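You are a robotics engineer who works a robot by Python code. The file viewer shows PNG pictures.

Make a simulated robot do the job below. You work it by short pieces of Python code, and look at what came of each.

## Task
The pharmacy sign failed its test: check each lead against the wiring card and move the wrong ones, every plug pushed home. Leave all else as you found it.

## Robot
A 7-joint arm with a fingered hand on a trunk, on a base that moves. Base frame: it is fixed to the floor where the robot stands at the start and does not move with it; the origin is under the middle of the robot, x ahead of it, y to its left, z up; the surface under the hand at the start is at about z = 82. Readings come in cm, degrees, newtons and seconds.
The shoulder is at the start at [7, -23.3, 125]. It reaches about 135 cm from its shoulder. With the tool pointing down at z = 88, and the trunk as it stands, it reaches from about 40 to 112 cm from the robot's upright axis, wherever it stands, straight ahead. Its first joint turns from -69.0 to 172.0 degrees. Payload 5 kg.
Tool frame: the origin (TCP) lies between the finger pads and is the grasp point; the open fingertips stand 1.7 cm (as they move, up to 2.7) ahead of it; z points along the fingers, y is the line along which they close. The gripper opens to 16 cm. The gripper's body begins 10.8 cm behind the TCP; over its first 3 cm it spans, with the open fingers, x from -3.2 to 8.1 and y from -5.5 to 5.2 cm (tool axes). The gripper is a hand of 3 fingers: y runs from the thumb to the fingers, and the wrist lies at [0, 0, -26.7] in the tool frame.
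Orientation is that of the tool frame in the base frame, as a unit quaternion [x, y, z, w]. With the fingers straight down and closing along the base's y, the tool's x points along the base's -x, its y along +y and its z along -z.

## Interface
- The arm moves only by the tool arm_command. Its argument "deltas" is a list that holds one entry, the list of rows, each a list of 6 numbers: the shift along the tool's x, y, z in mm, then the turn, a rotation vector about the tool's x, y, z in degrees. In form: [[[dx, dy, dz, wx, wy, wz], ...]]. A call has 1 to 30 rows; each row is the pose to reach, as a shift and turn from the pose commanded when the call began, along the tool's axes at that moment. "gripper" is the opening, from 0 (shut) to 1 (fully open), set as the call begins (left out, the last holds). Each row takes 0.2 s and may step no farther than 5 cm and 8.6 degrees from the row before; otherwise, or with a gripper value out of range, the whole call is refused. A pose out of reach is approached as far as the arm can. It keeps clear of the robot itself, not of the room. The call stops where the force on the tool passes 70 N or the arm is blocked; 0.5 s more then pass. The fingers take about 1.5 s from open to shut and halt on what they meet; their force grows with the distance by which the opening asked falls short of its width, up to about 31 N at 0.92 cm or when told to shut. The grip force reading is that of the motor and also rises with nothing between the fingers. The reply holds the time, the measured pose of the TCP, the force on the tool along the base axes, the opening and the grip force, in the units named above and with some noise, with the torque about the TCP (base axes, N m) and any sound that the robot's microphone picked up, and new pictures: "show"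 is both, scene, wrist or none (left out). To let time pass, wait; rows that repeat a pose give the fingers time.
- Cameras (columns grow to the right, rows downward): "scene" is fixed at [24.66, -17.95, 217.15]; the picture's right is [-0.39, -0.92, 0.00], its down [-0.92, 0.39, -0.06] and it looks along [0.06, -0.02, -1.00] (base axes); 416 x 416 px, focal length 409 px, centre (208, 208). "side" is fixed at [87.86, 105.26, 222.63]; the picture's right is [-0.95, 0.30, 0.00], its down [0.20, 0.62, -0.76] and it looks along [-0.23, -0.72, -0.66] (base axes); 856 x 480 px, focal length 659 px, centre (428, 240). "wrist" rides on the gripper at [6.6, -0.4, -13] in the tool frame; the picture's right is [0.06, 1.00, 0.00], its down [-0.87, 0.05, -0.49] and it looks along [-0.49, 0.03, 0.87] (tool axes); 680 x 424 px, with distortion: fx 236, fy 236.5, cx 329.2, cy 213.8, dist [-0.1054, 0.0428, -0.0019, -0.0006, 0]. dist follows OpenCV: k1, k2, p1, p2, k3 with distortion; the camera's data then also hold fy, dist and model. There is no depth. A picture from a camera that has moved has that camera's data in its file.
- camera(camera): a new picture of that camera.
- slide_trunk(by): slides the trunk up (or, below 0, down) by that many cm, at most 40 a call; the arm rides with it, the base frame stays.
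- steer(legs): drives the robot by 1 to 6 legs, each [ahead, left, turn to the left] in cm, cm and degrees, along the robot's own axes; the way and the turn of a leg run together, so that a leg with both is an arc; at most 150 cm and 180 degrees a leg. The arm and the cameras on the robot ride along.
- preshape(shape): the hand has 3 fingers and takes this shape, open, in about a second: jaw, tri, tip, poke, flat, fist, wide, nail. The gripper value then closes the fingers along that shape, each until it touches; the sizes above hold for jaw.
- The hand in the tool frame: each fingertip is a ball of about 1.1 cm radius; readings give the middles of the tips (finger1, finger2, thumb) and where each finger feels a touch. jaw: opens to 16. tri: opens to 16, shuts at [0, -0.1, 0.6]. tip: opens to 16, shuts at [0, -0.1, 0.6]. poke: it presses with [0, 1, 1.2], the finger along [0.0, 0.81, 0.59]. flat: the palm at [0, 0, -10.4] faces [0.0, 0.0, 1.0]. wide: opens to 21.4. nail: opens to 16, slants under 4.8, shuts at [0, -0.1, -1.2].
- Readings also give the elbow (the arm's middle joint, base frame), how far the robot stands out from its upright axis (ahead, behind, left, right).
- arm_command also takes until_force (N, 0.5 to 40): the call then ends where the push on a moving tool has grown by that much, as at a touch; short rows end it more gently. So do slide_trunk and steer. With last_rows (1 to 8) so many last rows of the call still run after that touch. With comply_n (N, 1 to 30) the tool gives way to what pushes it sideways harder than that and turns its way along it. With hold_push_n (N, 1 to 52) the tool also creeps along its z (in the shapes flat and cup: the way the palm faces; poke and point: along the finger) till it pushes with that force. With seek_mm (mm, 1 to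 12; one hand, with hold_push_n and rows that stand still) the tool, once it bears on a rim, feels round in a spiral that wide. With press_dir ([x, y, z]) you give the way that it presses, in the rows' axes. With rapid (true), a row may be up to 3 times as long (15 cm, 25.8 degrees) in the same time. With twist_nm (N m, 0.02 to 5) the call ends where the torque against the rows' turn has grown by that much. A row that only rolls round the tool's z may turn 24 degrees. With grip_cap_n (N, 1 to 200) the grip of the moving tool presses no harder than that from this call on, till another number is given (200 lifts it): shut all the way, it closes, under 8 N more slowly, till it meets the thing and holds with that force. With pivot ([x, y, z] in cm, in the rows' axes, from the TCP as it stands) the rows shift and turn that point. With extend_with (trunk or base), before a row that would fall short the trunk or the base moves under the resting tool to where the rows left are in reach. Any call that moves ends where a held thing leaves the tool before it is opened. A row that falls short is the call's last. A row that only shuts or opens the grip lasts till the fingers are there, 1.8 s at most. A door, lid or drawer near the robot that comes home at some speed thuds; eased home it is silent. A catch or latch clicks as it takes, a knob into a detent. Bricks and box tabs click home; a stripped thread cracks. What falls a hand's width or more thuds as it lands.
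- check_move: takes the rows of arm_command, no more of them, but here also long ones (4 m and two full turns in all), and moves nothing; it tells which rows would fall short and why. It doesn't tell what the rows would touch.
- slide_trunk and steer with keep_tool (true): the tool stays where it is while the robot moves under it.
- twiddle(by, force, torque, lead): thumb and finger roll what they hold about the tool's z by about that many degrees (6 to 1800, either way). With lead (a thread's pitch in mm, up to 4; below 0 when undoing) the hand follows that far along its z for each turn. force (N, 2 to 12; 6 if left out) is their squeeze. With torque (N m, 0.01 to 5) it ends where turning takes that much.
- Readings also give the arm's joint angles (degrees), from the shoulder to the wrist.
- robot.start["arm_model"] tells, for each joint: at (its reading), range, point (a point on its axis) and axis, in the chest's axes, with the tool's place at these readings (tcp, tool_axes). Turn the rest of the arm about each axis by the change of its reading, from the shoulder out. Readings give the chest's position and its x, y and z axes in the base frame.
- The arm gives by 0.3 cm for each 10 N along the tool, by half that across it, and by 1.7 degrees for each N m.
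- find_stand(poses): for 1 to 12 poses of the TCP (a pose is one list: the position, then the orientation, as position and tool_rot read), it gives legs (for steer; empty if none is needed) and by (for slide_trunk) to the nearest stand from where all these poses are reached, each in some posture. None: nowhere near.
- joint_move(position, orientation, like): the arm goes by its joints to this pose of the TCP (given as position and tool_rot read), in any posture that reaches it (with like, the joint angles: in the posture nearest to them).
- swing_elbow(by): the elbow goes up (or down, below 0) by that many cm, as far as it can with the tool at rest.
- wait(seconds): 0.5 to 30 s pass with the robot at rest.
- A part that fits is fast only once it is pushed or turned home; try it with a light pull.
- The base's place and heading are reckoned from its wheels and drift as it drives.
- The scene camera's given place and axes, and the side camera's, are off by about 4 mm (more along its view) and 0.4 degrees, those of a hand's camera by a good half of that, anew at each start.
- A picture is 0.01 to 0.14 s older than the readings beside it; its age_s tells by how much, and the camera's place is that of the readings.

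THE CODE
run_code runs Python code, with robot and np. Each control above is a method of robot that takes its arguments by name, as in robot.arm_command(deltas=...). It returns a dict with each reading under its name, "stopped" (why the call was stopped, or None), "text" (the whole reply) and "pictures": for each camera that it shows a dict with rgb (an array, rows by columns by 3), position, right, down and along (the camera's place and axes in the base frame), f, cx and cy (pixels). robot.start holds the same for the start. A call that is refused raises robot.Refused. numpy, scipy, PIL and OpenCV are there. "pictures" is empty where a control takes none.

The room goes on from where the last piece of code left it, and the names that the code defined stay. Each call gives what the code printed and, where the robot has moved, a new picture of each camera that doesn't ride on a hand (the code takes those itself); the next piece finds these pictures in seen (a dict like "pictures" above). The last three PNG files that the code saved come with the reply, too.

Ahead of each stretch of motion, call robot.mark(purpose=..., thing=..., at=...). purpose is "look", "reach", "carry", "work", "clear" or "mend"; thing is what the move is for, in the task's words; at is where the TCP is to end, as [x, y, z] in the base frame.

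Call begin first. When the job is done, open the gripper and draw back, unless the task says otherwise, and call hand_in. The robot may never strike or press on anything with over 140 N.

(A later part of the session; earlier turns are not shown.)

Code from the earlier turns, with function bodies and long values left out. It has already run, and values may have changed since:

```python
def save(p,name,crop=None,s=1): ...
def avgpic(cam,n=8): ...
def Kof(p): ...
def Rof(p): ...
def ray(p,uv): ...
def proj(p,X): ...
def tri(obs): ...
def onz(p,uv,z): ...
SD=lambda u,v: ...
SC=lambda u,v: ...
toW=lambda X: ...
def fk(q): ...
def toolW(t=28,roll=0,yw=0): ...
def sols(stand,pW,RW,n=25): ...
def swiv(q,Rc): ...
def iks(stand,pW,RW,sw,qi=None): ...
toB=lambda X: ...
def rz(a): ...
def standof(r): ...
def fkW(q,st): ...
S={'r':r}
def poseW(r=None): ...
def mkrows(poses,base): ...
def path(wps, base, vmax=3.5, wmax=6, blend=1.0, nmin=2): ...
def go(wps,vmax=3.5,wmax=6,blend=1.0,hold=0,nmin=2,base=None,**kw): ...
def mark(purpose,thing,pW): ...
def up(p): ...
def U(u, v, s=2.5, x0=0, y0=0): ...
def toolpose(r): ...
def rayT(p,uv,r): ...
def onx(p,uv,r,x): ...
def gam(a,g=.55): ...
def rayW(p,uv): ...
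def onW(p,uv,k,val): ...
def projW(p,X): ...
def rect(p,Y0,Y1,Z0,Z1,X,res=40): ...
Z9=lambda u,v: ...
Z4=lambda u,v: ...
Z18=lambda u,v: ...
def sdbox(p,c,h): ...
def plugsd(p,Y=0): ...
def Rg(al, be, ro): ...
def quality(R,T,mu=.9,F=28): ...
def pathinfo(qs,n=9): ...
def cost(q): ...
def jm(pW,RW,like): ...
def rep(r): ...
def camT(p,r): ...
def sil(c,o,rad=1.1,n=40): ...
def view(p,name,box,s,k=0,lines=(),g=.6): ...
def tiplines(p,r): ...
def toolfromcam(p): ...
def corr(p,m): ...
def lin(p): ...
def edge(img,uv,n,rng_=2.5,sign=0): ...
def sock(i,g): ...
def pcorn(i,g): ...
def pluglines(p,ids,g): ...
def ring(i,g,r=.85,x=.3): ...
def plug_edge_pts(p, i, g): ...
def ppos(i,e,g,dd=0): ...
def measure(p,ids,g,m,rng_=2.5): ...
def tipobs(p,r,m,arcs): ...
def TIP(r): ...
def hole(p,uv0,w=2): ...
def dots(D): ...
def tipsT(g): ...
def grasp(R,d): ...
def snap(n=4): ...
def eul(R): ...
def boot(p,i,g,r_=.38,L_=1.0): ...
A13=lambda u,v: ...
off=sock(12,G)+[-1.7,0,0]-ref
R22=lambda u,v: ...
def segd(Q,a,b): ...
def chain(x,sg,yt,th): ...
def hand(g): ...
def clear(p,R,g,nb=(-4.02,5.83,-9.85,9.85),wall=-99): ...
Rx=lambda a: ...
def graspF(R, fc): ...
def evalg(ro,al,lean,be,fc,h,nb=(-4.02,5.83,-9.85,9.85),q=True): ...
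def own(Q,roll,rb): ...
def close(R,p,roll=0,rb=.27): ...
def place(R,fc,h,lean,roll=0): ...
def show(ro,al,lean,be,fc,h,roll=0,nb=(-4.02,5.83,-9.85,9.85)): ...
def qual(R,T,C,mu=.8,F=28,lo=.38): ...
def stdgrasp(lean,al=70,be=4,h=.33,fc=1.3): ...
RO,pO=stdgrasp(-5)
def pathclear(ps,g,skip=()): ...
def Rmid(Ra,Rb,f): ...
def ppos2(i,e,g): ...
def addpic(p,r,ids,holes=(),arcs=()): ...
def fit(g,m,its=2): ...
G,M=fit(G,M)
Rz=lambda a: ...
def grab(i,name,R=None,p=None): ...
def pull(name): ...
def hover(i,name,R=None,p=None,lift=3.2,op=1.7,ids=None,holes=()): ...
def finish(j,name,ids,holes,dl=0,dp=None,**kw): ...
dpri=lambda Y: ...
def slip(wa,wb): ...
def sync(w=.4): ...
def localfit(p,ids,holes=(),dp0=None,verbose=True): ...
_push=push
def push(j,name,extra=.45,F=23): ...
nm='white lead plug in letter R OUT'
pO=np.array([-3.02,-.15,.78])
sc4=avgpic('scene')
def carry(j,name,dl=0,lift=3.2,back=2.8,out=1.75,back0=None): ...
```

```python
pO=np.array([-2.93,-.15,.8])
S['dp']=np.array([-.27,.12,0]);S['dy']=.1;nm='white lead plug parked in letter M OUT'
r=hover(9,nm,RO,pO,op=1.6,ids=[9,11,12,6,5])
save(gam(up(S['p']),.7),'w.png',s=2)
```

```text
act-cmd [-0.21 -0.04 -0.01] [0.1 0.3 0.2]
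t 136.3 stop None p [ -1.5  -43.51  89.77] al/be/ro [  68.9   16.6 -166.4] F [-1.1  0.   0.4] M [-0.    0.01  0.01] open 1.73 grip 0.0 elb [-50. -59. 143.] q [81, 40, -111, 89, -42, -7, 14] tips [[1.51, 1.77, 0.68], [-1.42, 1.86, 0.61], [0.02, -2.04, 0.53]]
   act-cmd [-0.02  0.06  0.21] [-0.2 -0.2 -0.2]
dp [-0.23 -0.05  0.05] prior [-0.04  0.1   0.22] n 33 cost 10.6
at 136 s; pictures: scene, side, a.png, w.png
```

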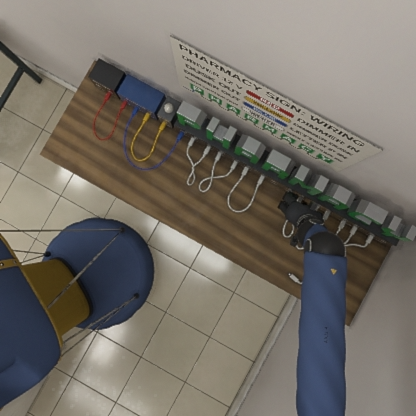

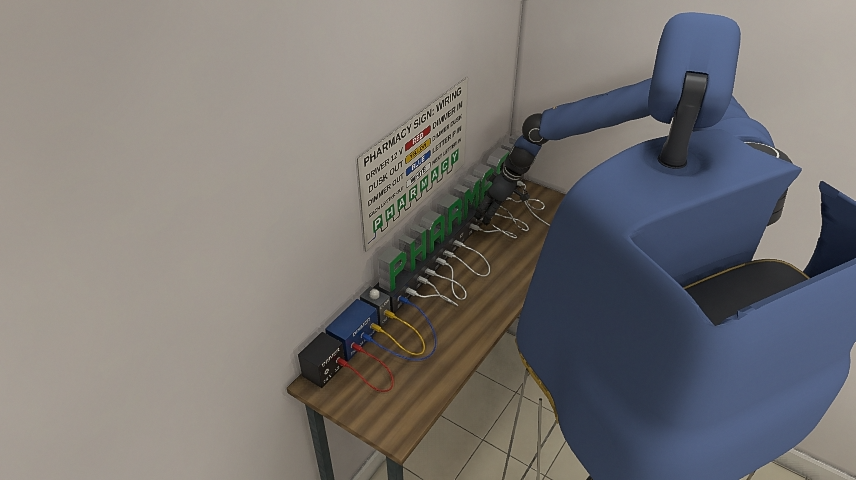

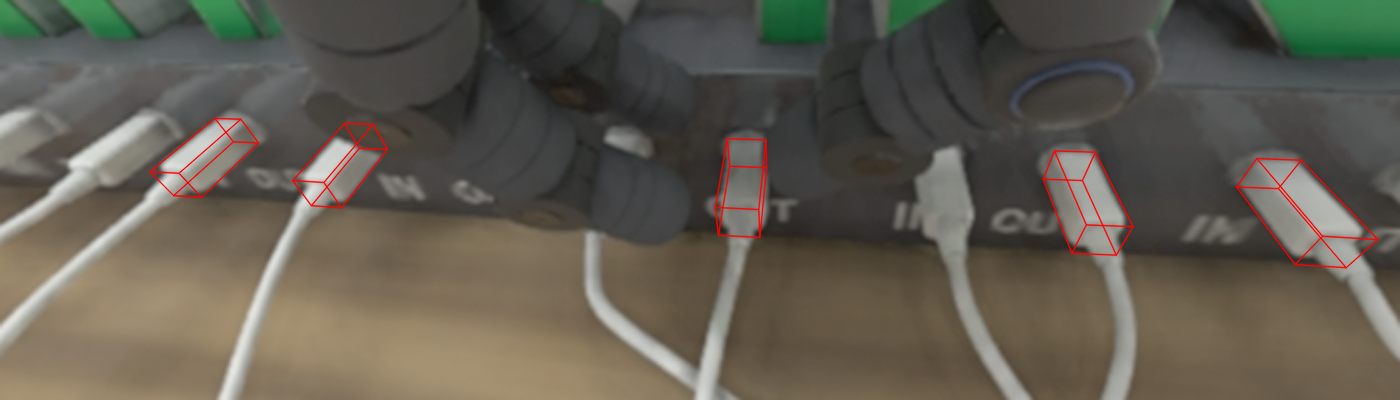

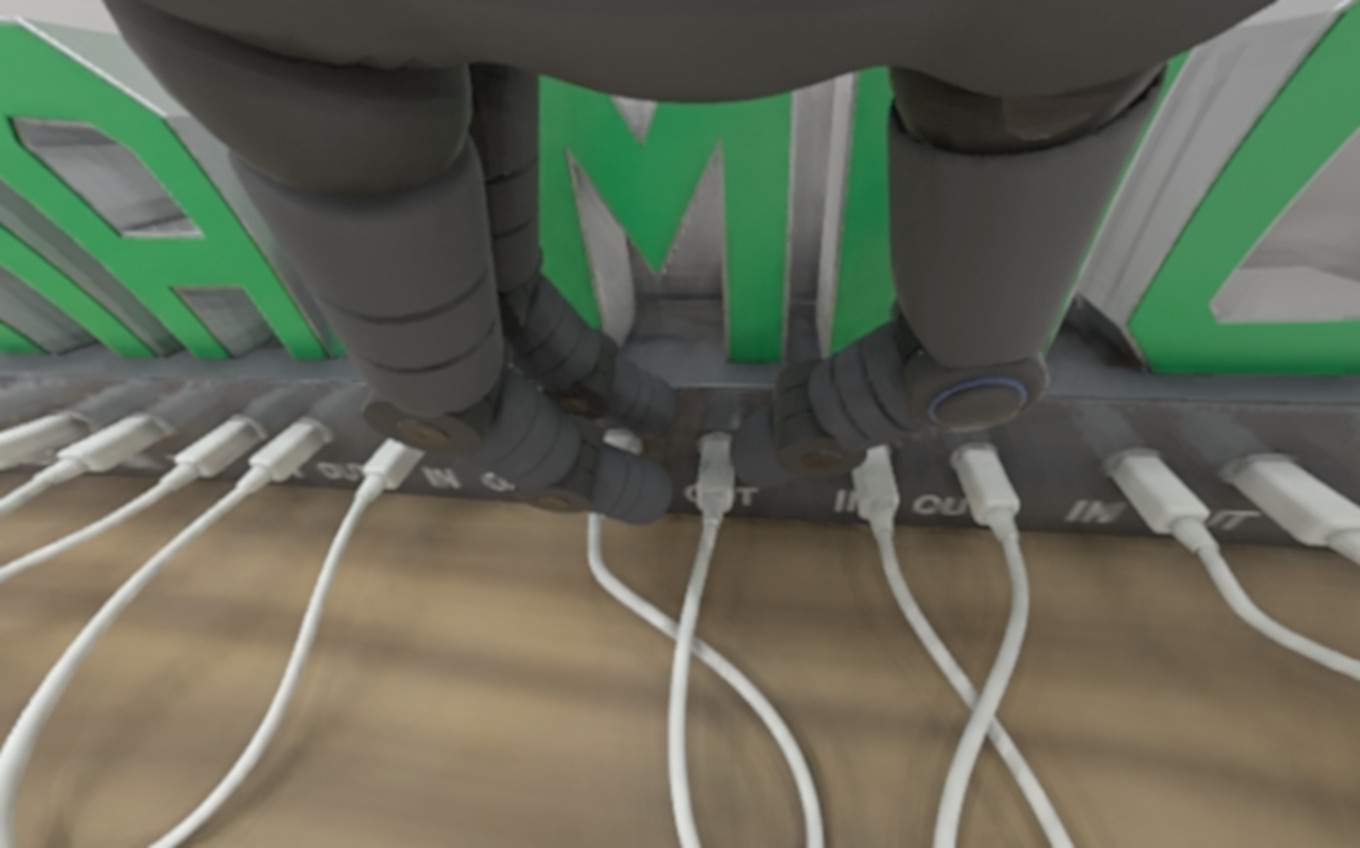

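```python
dpri=lambda Y:np.array([-.2,0,-.02-.001*Y])-[0,0,.05]
S['dy']=0
if grab(9,nm,RO,pO+[.04,0,0]): r=finish(7,nm,[10,3],[7],dp=[-.25,.08,0])
```

```text
t 137.8 stop None p [ -1.1  -43.93  87.22] al/be/ro [  69.    16.5 -166.5] F [-0.1  0.1 -0.2] M [ 0.04 -0.03  0.02] open 1.73 grip 0.1 elb [-49. -58. 143.] q [80, 39, -112, 86, -40, -7, 13] tips [[1.51, 1.77, 0.68], [-1.42, 1.86, 0.61], [0.02, -2.04, 0.53]]
t 138.9 stop None p [ -1.11 -43.91  87.2 ] al/be/ro [  69.    16.5 -166.5] F [-1.3 -0.  -0.6] M [-0.03  0.01  0.03] open 0.56 grip 20.2 elb [-49. -58. 143.] q [80, 39, -112, 86, -40, -7, 13] tips [[1.53, 1.08, 0.6], [-1.54, 1.35, 0.65], [-0.02, -1.47, 0.48]]
   > mean force: [0.14, 0.67, -0.08]
   > touch: [[1.33, 0.25, 0.36], [-1.54, 0.51, 0.65], [-0.06, -0.59, 0.53]]
   rel [-2.87 -0.1   0.86] plan [-2.89 -0.15  0.8 ]
   act-cmd [-0.02  0.05  0.06] [-0.1 -0.2 -0.1]
t 140.8 stop None p [ -2.77 -44.03  87.32] al/be/ro [  68.8   16.6 -166.3] F [-0.1 -0.   0.2] M [-0.02 -0.04  0.  ] open 0.51 grip 19.6 elb [-51. -59. 143.] q [80, 40, -112, 88, -39, -8, 13] tips [[1.53, 1.08, 0.6], [-1.54, 1.35, 0.65], [-0.01, -1.41, 0.4]]
   > touch: [[1.35, 0.39, 0.29], [-1.39, 0.56, 0.68], [0.03, -0.6, 0.55]]
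   > heard: pop
t 142.9 stop None p [ -2.75 -33.78  87.32] al/be/ro [  69.    16.9 -166.3] F [ 0.1 -0.6 -0.1] M [-0.01  0.02 -0.02] open 0.51 grip 20.2 elb [-47. -57. 142.] q [79, 37, -112, 96, -41, -15, 21] tips [[1.53, 1.08, 0.6], [-1.54, 1.35, 0.65], [-0.01, -1.41, 0.4]]
   > touch: [[1.31, 0.46, 0.29], [-1.49, 0.55, 0.65], [-0.05, -0.57, 0.49]]
   act-cmd [-0.1   0.18  0.12] [ 0.1  0.1 -0.1]
dp [-0.11  0.07  0.08] prior [-0.2   0.    0.01] n 17 cost 1.7
   slip px [ 0.2 -0.6] 0.89
   lateral corr [ 2.   -0.19 -0.04]
t 145.4 stop None p [ -0.93 -34.01  87.22] al/be/ro [  69.2   17.1 -165.9] F [-12.9  -0.5   1.9] M [ 0.01  0.   -0.01] open 0.53 grip 20.2 elb [-46. -56. 141.] q [79, 35, -112, 93, -42, -14, 20] tips [[1.53, 1.08, 0.6], [-1.54, 1.35, 0.65], [-0.01, -1.41, 0.4]]
   > touch: [[1.22, 0.39, 0.4], [-1.47, 0.57, 0.68], [0.04, -0.55, 0.48]]
   > heard: snap
   short of seat [0.06 0.08 0.01]
at 145 s; pictures: scene, side, g.png, c.png, b.png
```

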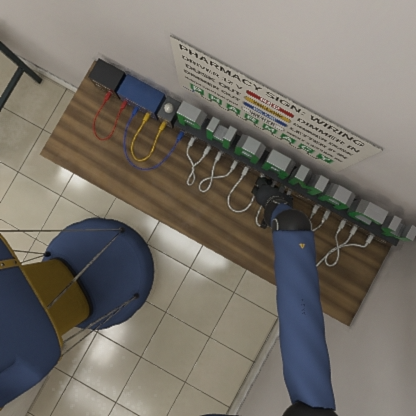

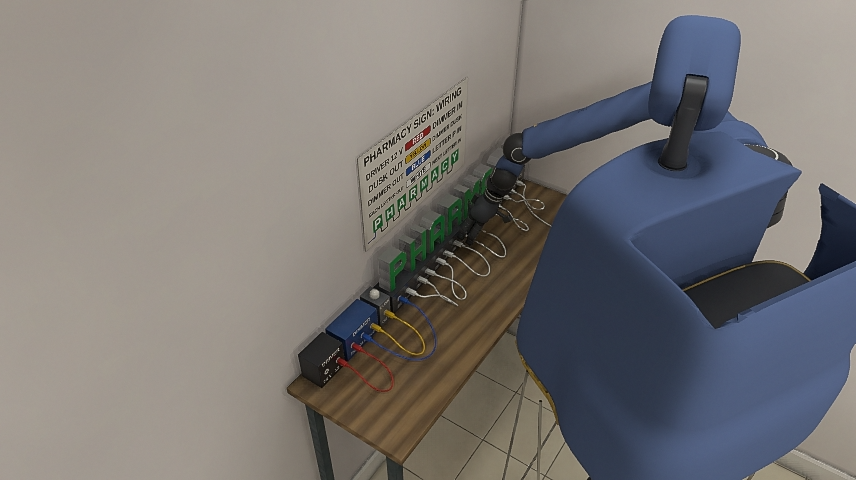

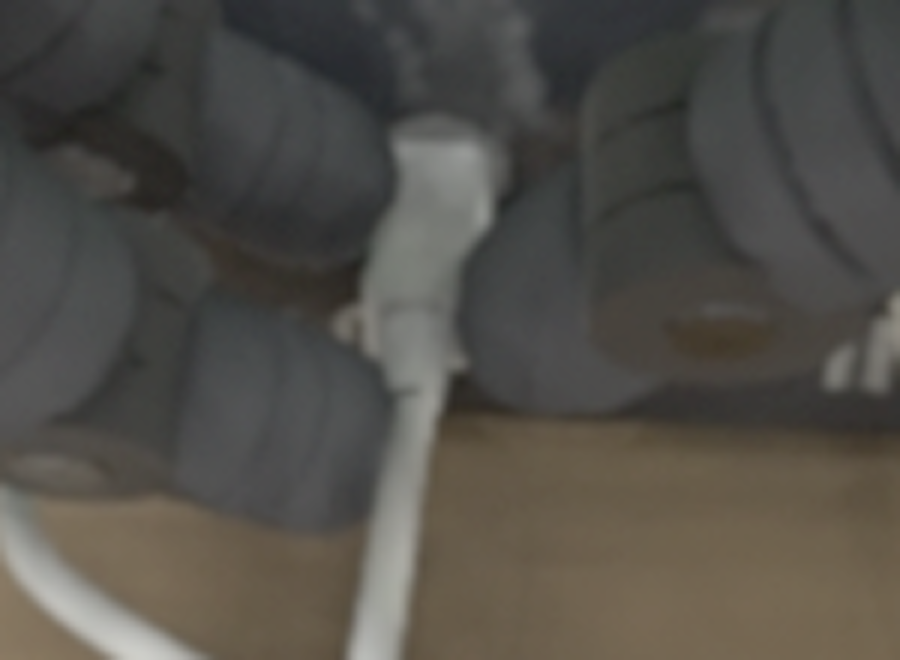

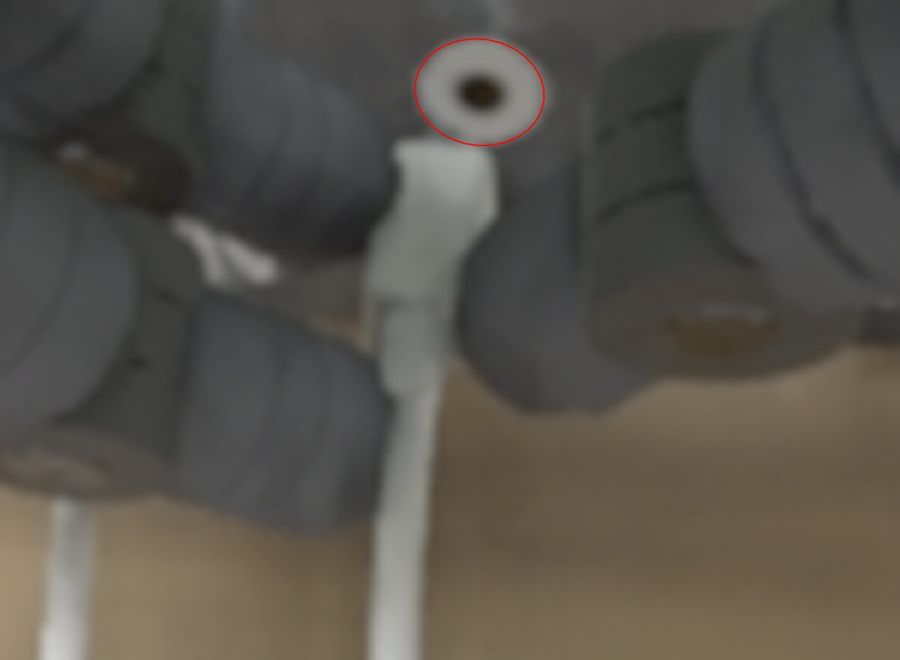

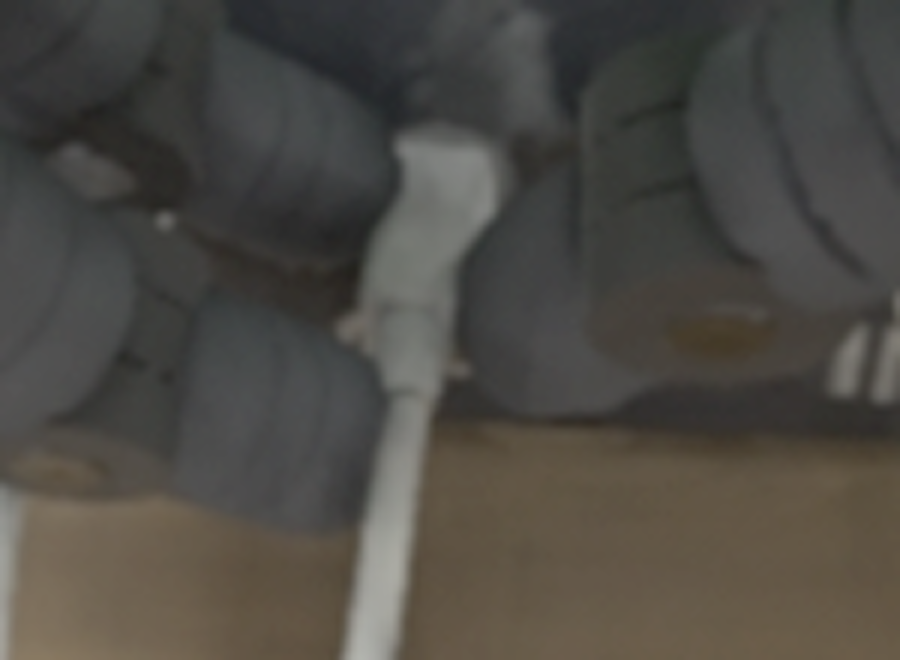

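```python
dpri=lambda Y:np.array([-.13,0,.05])
S['dp']=np.array([-.15,0,.1]);nm='white lead plug in second letter A OUT'
r=hover(11,nm,RO,pO,op=1.6,ids=[11,13,14,8,7])
save(gam(up(S['p']),.7),'w.png',s=2)
```

```text
act-cmd [-0.15  0.04  0.01] [0.  0.3 0. ]
t 149.6 stop None p [ -1.56 -53.95  89.42] al/be/ro [  69.2   17.1 -165.9] F [ 0.4  0.8 -0.6] M [-0.04  0.    0.01] open 1.67 grip 0.1 elb [-51. -60. 144.] q [83, 42, -113, 80, -41, 2, 7] tips [[1.46, 1.91, 0.56], [-1.49, 1.93, 0.6], [0.01, -1.98, 0.49]]
   act-cmd [-0.15 -0.21 -0.09] [ 0.1  0.1 -0. ]
dp [-0.2   0.09  0.07] prior [-0.13  0.    0.1 ] n 40 cost 10.2
at 150 s; pictures: scene, side, a.png, w.png
```

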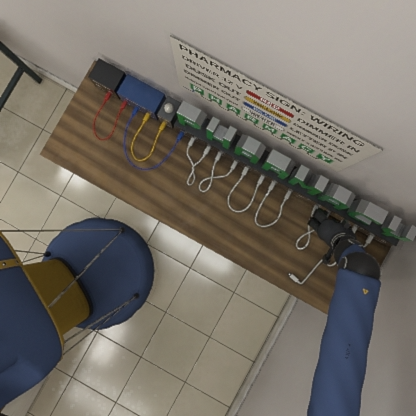

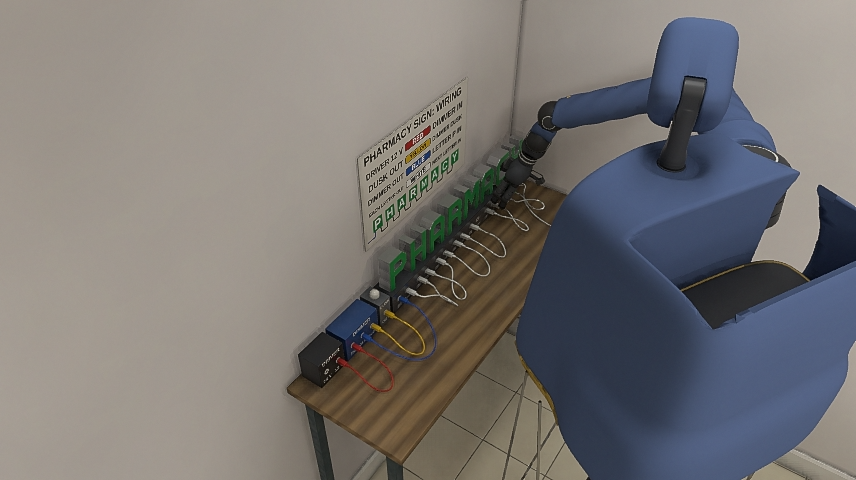

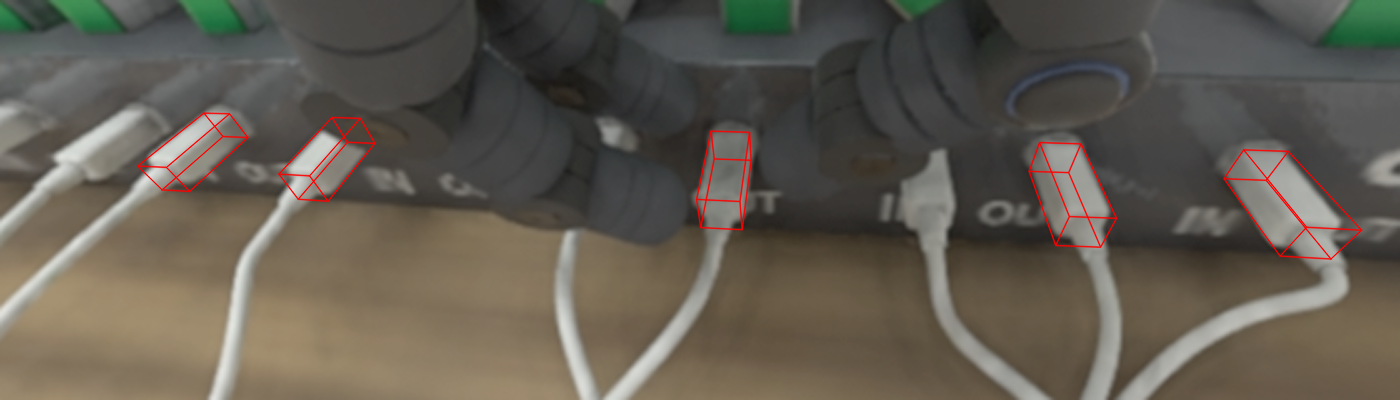

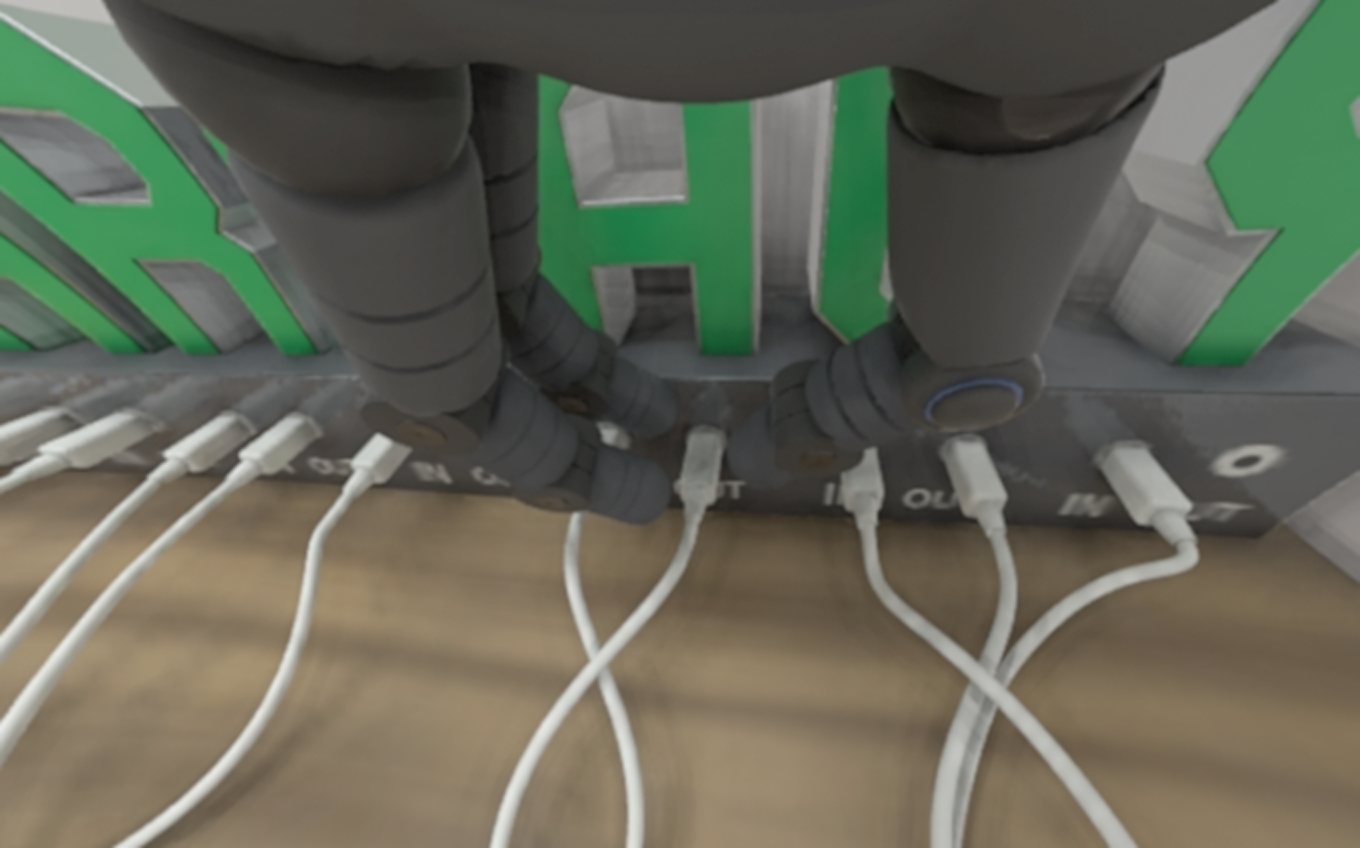

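```python
if grab(11,nm,RO,pO+[.08,0,0]): r=finish(9,nm,[12,5],[9],dp=[-.17,0,.08])
```

```text
t 151.0 stop None p [ -0.91 -53.62  87.27] al/be/ro [  69.2   17.1 -165.9] F [ 1.2 -0.2 -0.1] M [0.02 0.02 0.  ] open 1.67 grip 0.0 elb [-51. -59. 142.] q [81, 40, -113, 78, -40, 1, 6] tips [[1.46, 1.91, 0.56], [-1.49, 1.93, 0.6], [0.01, -1.98, 0.49]]
t 152.7 stop None p [ -0.89 -53.59  87.31] al/be/ro [  69.    17.1 -165.8] F [-3.  -0.3 -0.7] M [-0.02  0.   -0.01] open 0.6 grip 20.2 elb [-51. -59. 142.] q [81, 40, -113, 78, -40, 1, 6] tips [[1.56, 1.29, 0.63], [-1.61, 1.35, 0.6], [0.03, -1.36, 0.49]]
   > mean force: [-0.31, 0.01, 0.21]
   > touch: [[1.42, 0.55, 0.33], [-1.4, 0.51, 0.79], [-0.04, -0.45, 0.6]]
   rel [-2.69 -0.09  0.88] plan [-2.85 -0.15  0.8 ]
   act-cmd [0.2  0.07 0.1 ] [ 0.   0.1 -0.1]
t 154.0 stop None p [ -2.56 -53.44  87.38] al/be/ro [  69.    17.1 -165.8] F [-0.1 -0.7  0. ] M [0.02 0.02 0.02] open 0.55 grip 20.7 elb [-52. -60. 143.] q [81, 42, -113, 80, -39, 1, 6] tips [[1.56, 1.29, 0.63], [-1.61, 1.35, 0.6], [0.03, -1.36, 0.49]]
   > touch: [[1.27, 0.5, 0.4], [-1.35, 0.61, 0.79], [-0.03, -0.43, 0.65]]
   > heard: pop
t 156.2 stop None p [ -2.38 -43.71  87.41] al/be/ro [  69.    17.1 -165.8] F [ 0.  -0.4 -0.1] M [-0.    0.03 -0.01] open 0.55 grip 19.9 elb [-50. -59. 142.] q [80, 40, -112, 89, -40, -7, 13] tips [[1.56, 1.29, 0.63], [-1.61, 1.35, 0.6], [0.03, -1.36, 0.49]]
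   > touch: [[1.3, 0.6, 0.43], [-1.37, 0.58, 0.76], [-0.04, -0.45, 0.62]]
   act-cmd [ 0.2   0.02 -0.06] [0. 0. 0.]
dp [-0.11  0.03  0.11] prior [-0.13  0.    0.1 ] n 12 cost 1.5
   slip px [-0.2 -0.2] 0.9
   lateral corr [1.61 0.01 0.09]
t 158.4 stop None p [ -0.97 -43.96  87.38] al/be/ro [  69.5   17.2 -165.7] F [-11.   -0.7   1.8] M [-0.02  0.02  0.05] open 0.56 grip 19.9 elb [-49. -58. 142.] q [80, 38, -112, 86, -41, -6, 13] tips [[1.52, 1.21, 0.6], [-1.61, 1.35, 0.6], [0.03, -1.36, 0.49]]
   > touch: [[1.39, 0.51, 0.39], [-1.42, 0.55, 0.82], [-0.01, -0.45, 0.64]]
   > heard: snap
   short of seat [ 0.19 -0.1  -0.01]
at 158 s; pictures: scene, side, g.png, c.png, b.png
```

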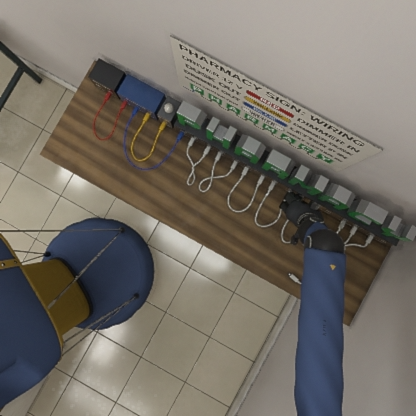

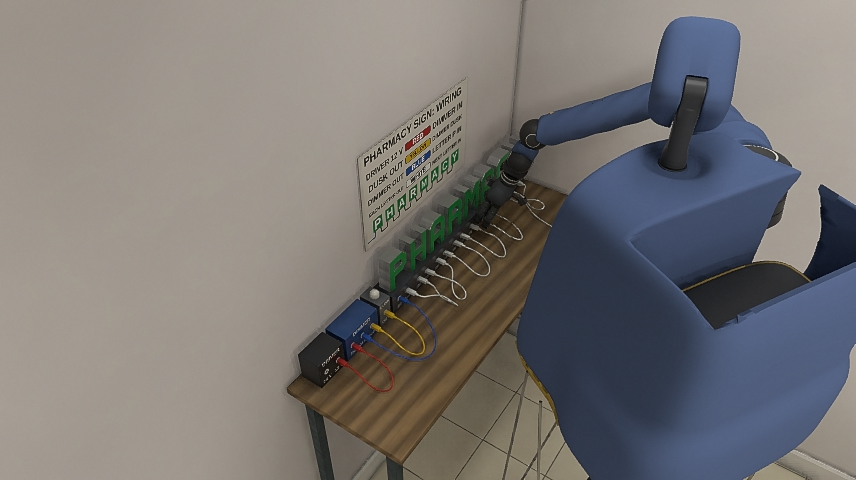

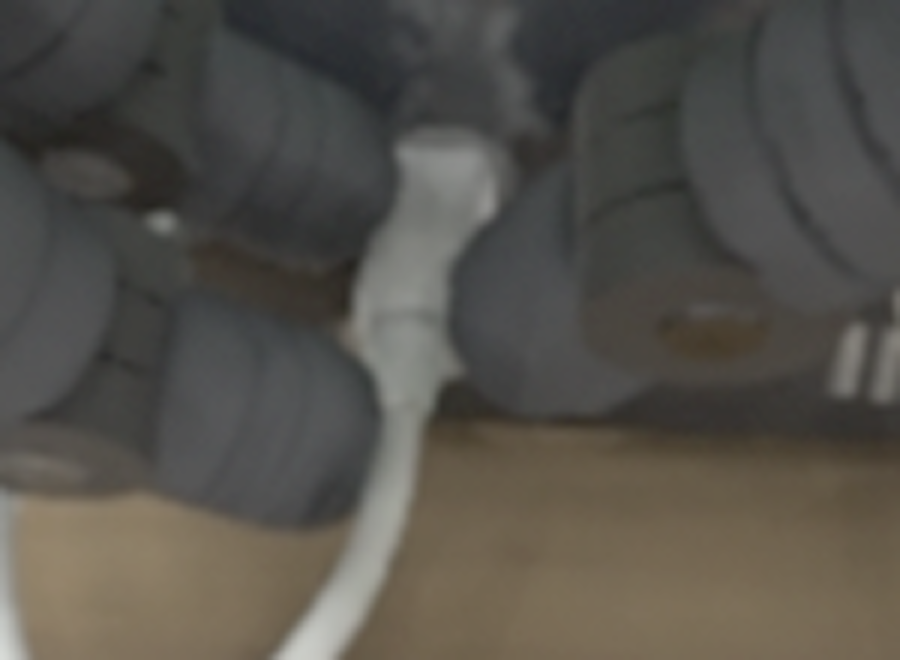

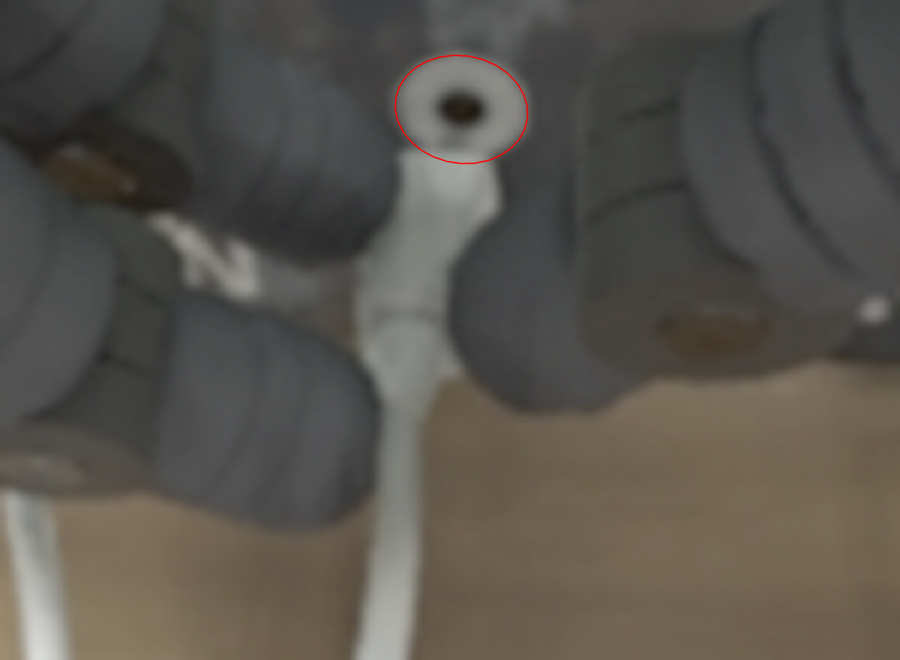

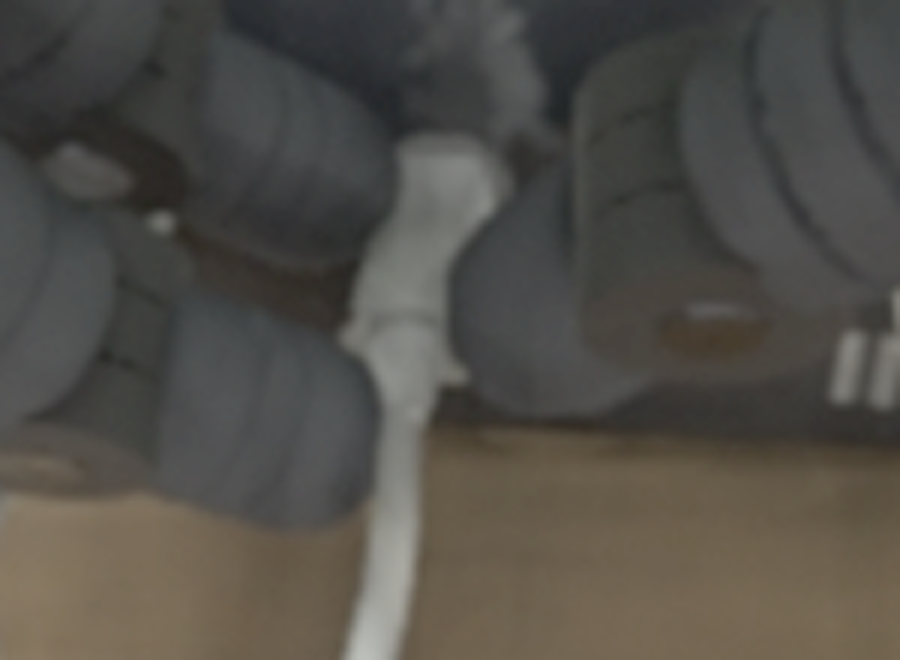

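```python
S['dp']=np.array([-.18,.08,.1]);nm='white lead plug in letter C OUT'
r=hover(13,nm,RO,pO,op=1.6,ids=[13,10,9],holes=[15])
save(gam(up(S['p']),.7),'w.png',s=2)
```

```text
act-cmd [-0.33  0.13 -0.07] [0.  0.2 0.2]
t 162.6 stop None p [ -1.39 -63.59  89.4 ] al/be/ro [  69.1   17.4 -165.5] F [-1.   0.2  0.2] M [-0.   -0.02 -0.02] open 1.61 grip 0.2 elb [-51. -60. 144.] q [82, 42, -113, 69, -41, 10, 0] tips [[1.53, 1.95, 0.79], [-1.51, 1.9, 0.55], [-0.05, -2.0, 0.55]]
   act-cmd [-0.08 -0.16  0.05] [ 0.1 -0.  -0.1]
dp [-0.09  0.06  0.14] prior [-0.13  0.    0.1 ] n 29 cost 4.6
at 163 s; pictures: scene, side, a.png, w.png
```

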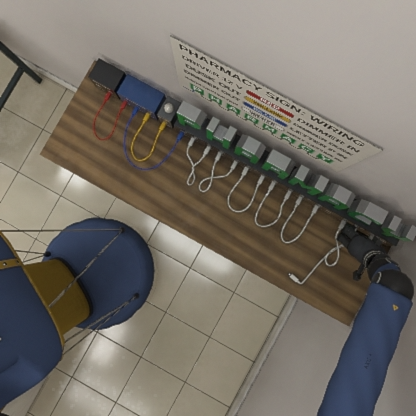

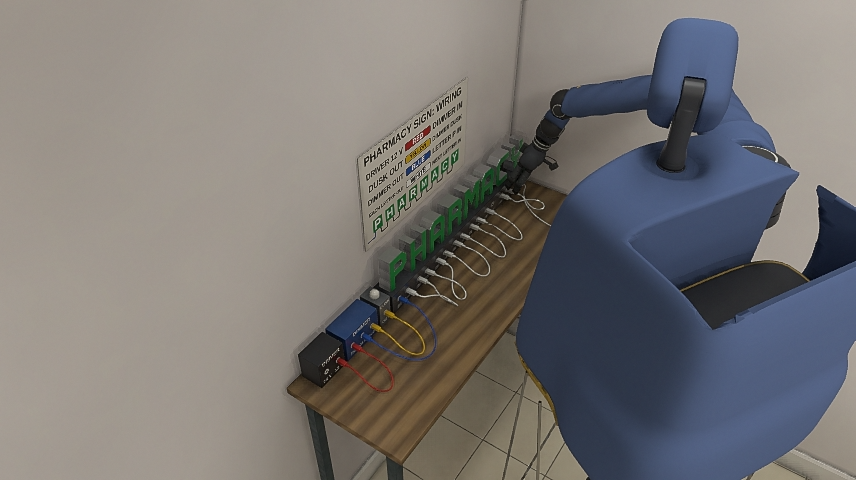

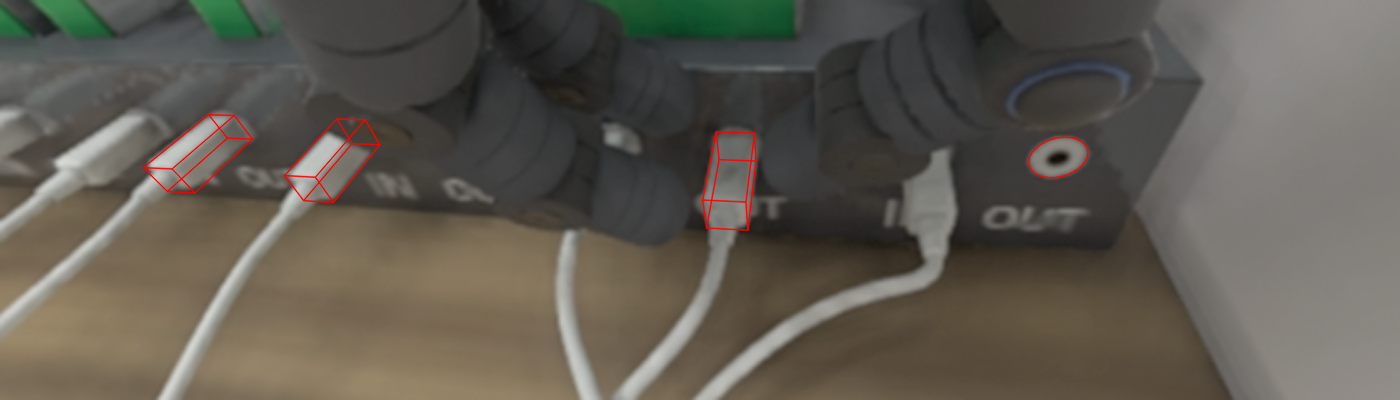

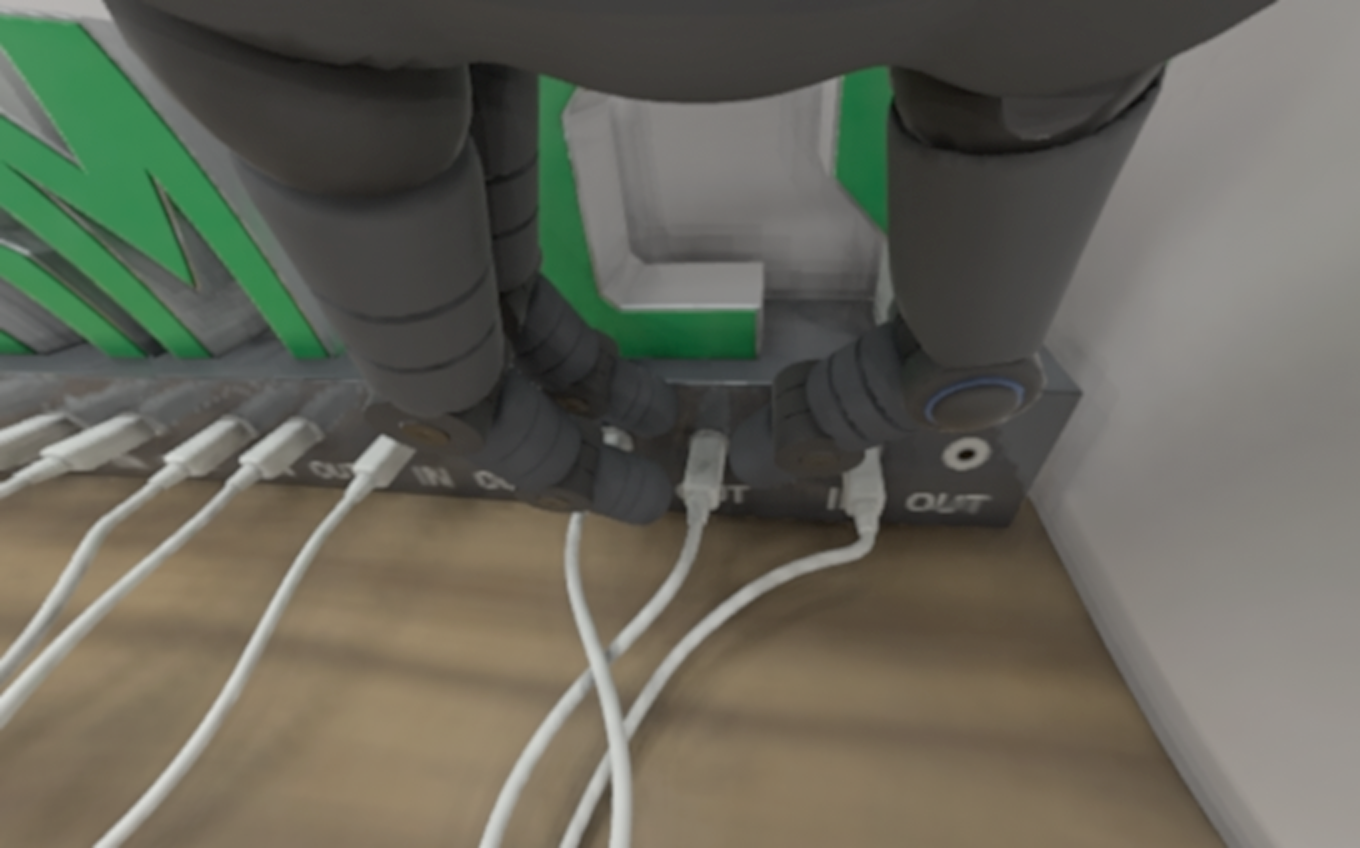

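```python
if grab(13,nm,RO,pO+[-.04,0,-.03]): r=finish(11,nm,[14,7],[11],dp=[-.1,.06,.12])
```

```text
t 164.1 stop None p [ -1.09 -63.38  87.24] al/be/ro [  69.    16.8 -166.1] F [-0.3 -0.7 -0.2] M [ 0.03 -0.01  0.02] open 1.61 grip 0.1 elb [-51. -59. 142.] q [81, 40, -113, 67, -40, 10, -1] tips [[1.53, 1.95, 0.79], [-1.51, 1.9, 0.55], [-0.05, -2.0, 0.55]]
t 165.0 stop None p [ -1.07 -63.4   87.21] al/be/ro [  68.9   16.8 -166. ] F [-0.1  0.7 -0.4] M [-0.02  0.   -0.01] open 0.61 grip 19.8 elb [-51. -59. 142.] q [81, 40, -113, 67, -40, 10, -1] tips [[1.52, 1.22, 0.68], [-1.5, 1.41, 0.61], [-0.03, -1.65, 0.49]]
   > mean force: [-0.04, 0.15, 0.16]
   > touch: [[1.43, 0.32, 0.5], [-1.44, 0.57, 0.82], [0.0, -0.62, 0.65]]
   rel [-2.81 -0.05  0.76] plan [-2.97 -0.15  0.77]
   act-cmd [ 0.12  0.1  -0.01] [-0.   0.1 -0.2]
t 166.6 stop None p [ -2.65 -63.36  87.37] al/be/ro [  69.2   17.  -165.8] F [-0.1  0.6  0. ] M [-0.   -0.02  0.02] open 0.56 grip 19.5 elb [-52. -60. 143.] q [81, 42, -114, 69, -39, 9, 0] tips [[1.51, 1.06, 0.52], [-1.55, 1.31, 0.6], [-0.01, -1.45, 0.38]]
   > touch: [[1.38, 0.46, 0.41], [-1.36, 0.65, 0.89], [0.05, -0.55, 0.63]]
   > heard: pop
t 168.7 stop None p [ -2.68 -53.71  87.34] al/be/ro [  69.1   16.7 -166.2] F [ 0.9 -0.6  0.1] M [-0.04 -0.    0.01] open 0.57 grip 19.1 elb [-52. -60. 142.] q [81, 42, -112, 80, -40, 0, 6] tips [[1.51, 1.06, 0.52], [-1.55, 1.31, 0.6], [-0.01, -1.45, 0.38]]
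   > touch: [[1.32, 0.38, 0.48], [-1.45, 0.62, 0.78], [-0.01, -0.47, 0.6]]
   act-cmd [ 0.04 -0.07  0.04] [-0.  -0.1  0.1]
dp [-0.11  0.1   0.1 ] prior [-0.13  0.    0.1 ] n 12 cost 6.6
   slip px [0.8 0.4] 0.8
   lateral corr [ 1.69  0.11 -0.05]
t 171.1 stop None p [ -0.91 -53.62  87.26] al/be/ro [  69.1   16.7 -166.1] F [-10.2  -2.2   0.5] M [-0.03 -0.04 -0.02] open 0.59 grip 20.3 elb [-50. -59. 142.] q [80, 40, -112, 78, -40, 1, 6] tips [[1.45, 1.29, 0.67], [-1.55, 1.31, 0.6], [-0.01, -1.45, 0.38]]
   > touch: [[1.34, 0.39, 0.41], [-1.53, 0.61, 0.94], [-0.03, -0.61, 0.53]]
   > heard: snap
   short of seat [-0.04  0.17  0.  ]
at 171 s; pictures: scene, side, g.png, c.png, b.png
```

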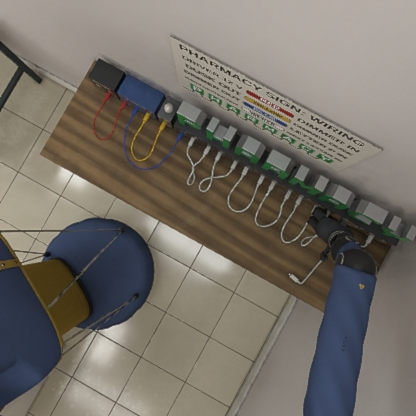

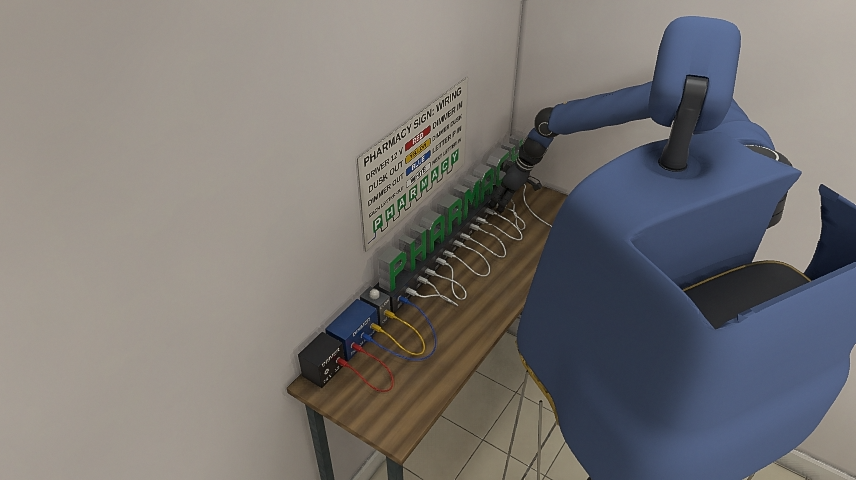

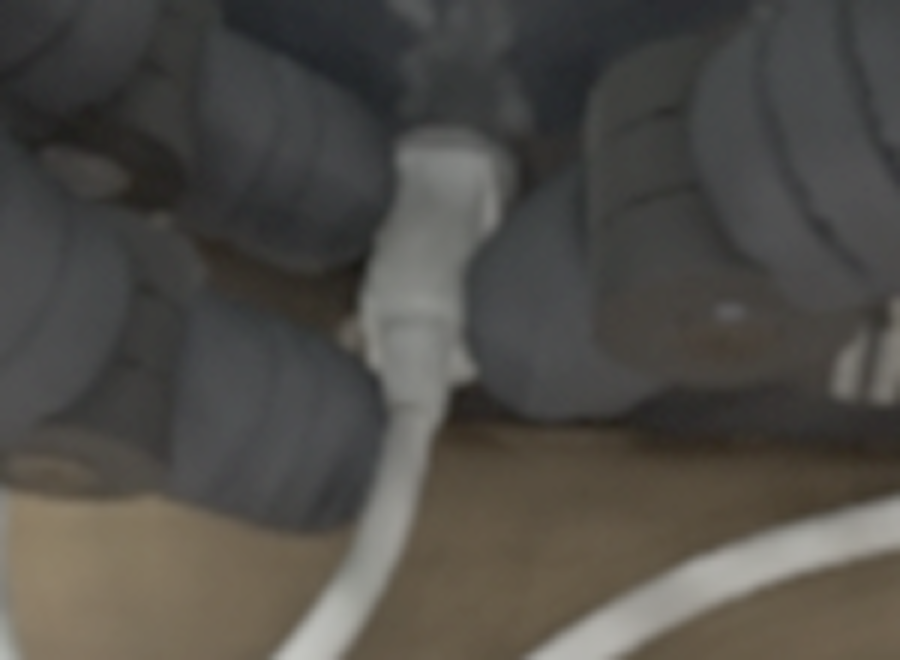

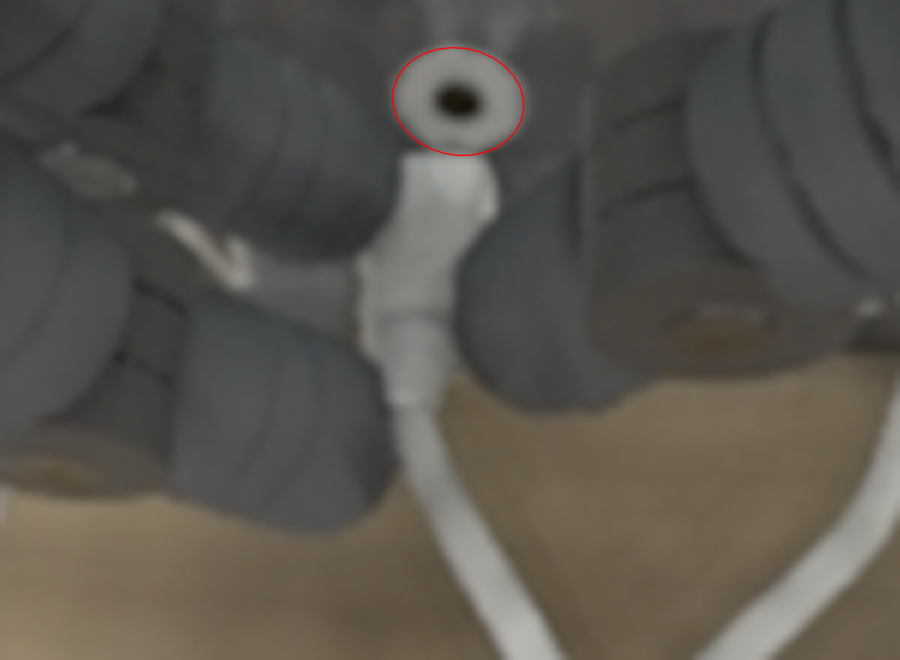

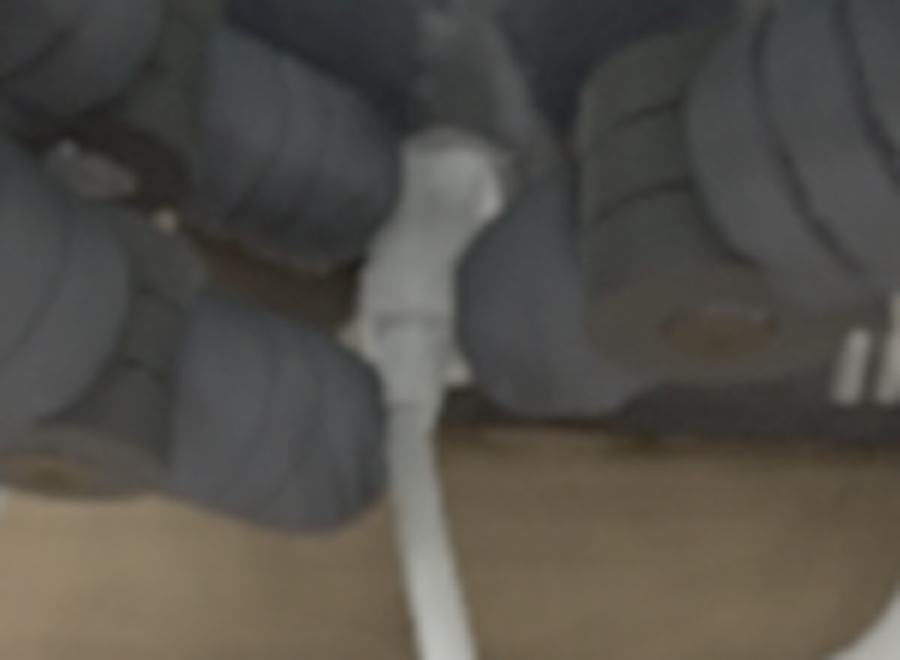

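```python
sc5=avgpic('scene');save(gam(sc5['rgb']),'sc.png',(275,255,325,300),22)
B22=lambda u,v:(275+(u+.5)/22-.5,255+(v+.5)/22-.5)
a=sc5['rgb'].astype(float);m=(a.min(2)>140)
sub=np.zeros_like(m);sub[268:285,286:300]=1;yy,xx=np.nonzero(m&sub);print(len(xx),xx.mean(),yy.mean(),off)
```

```text
26 293.65384615384613 277.88461538461536 [-0.74881934 -0.58110517 -0.01262345]
at 171 s; pictures: sc.png
```

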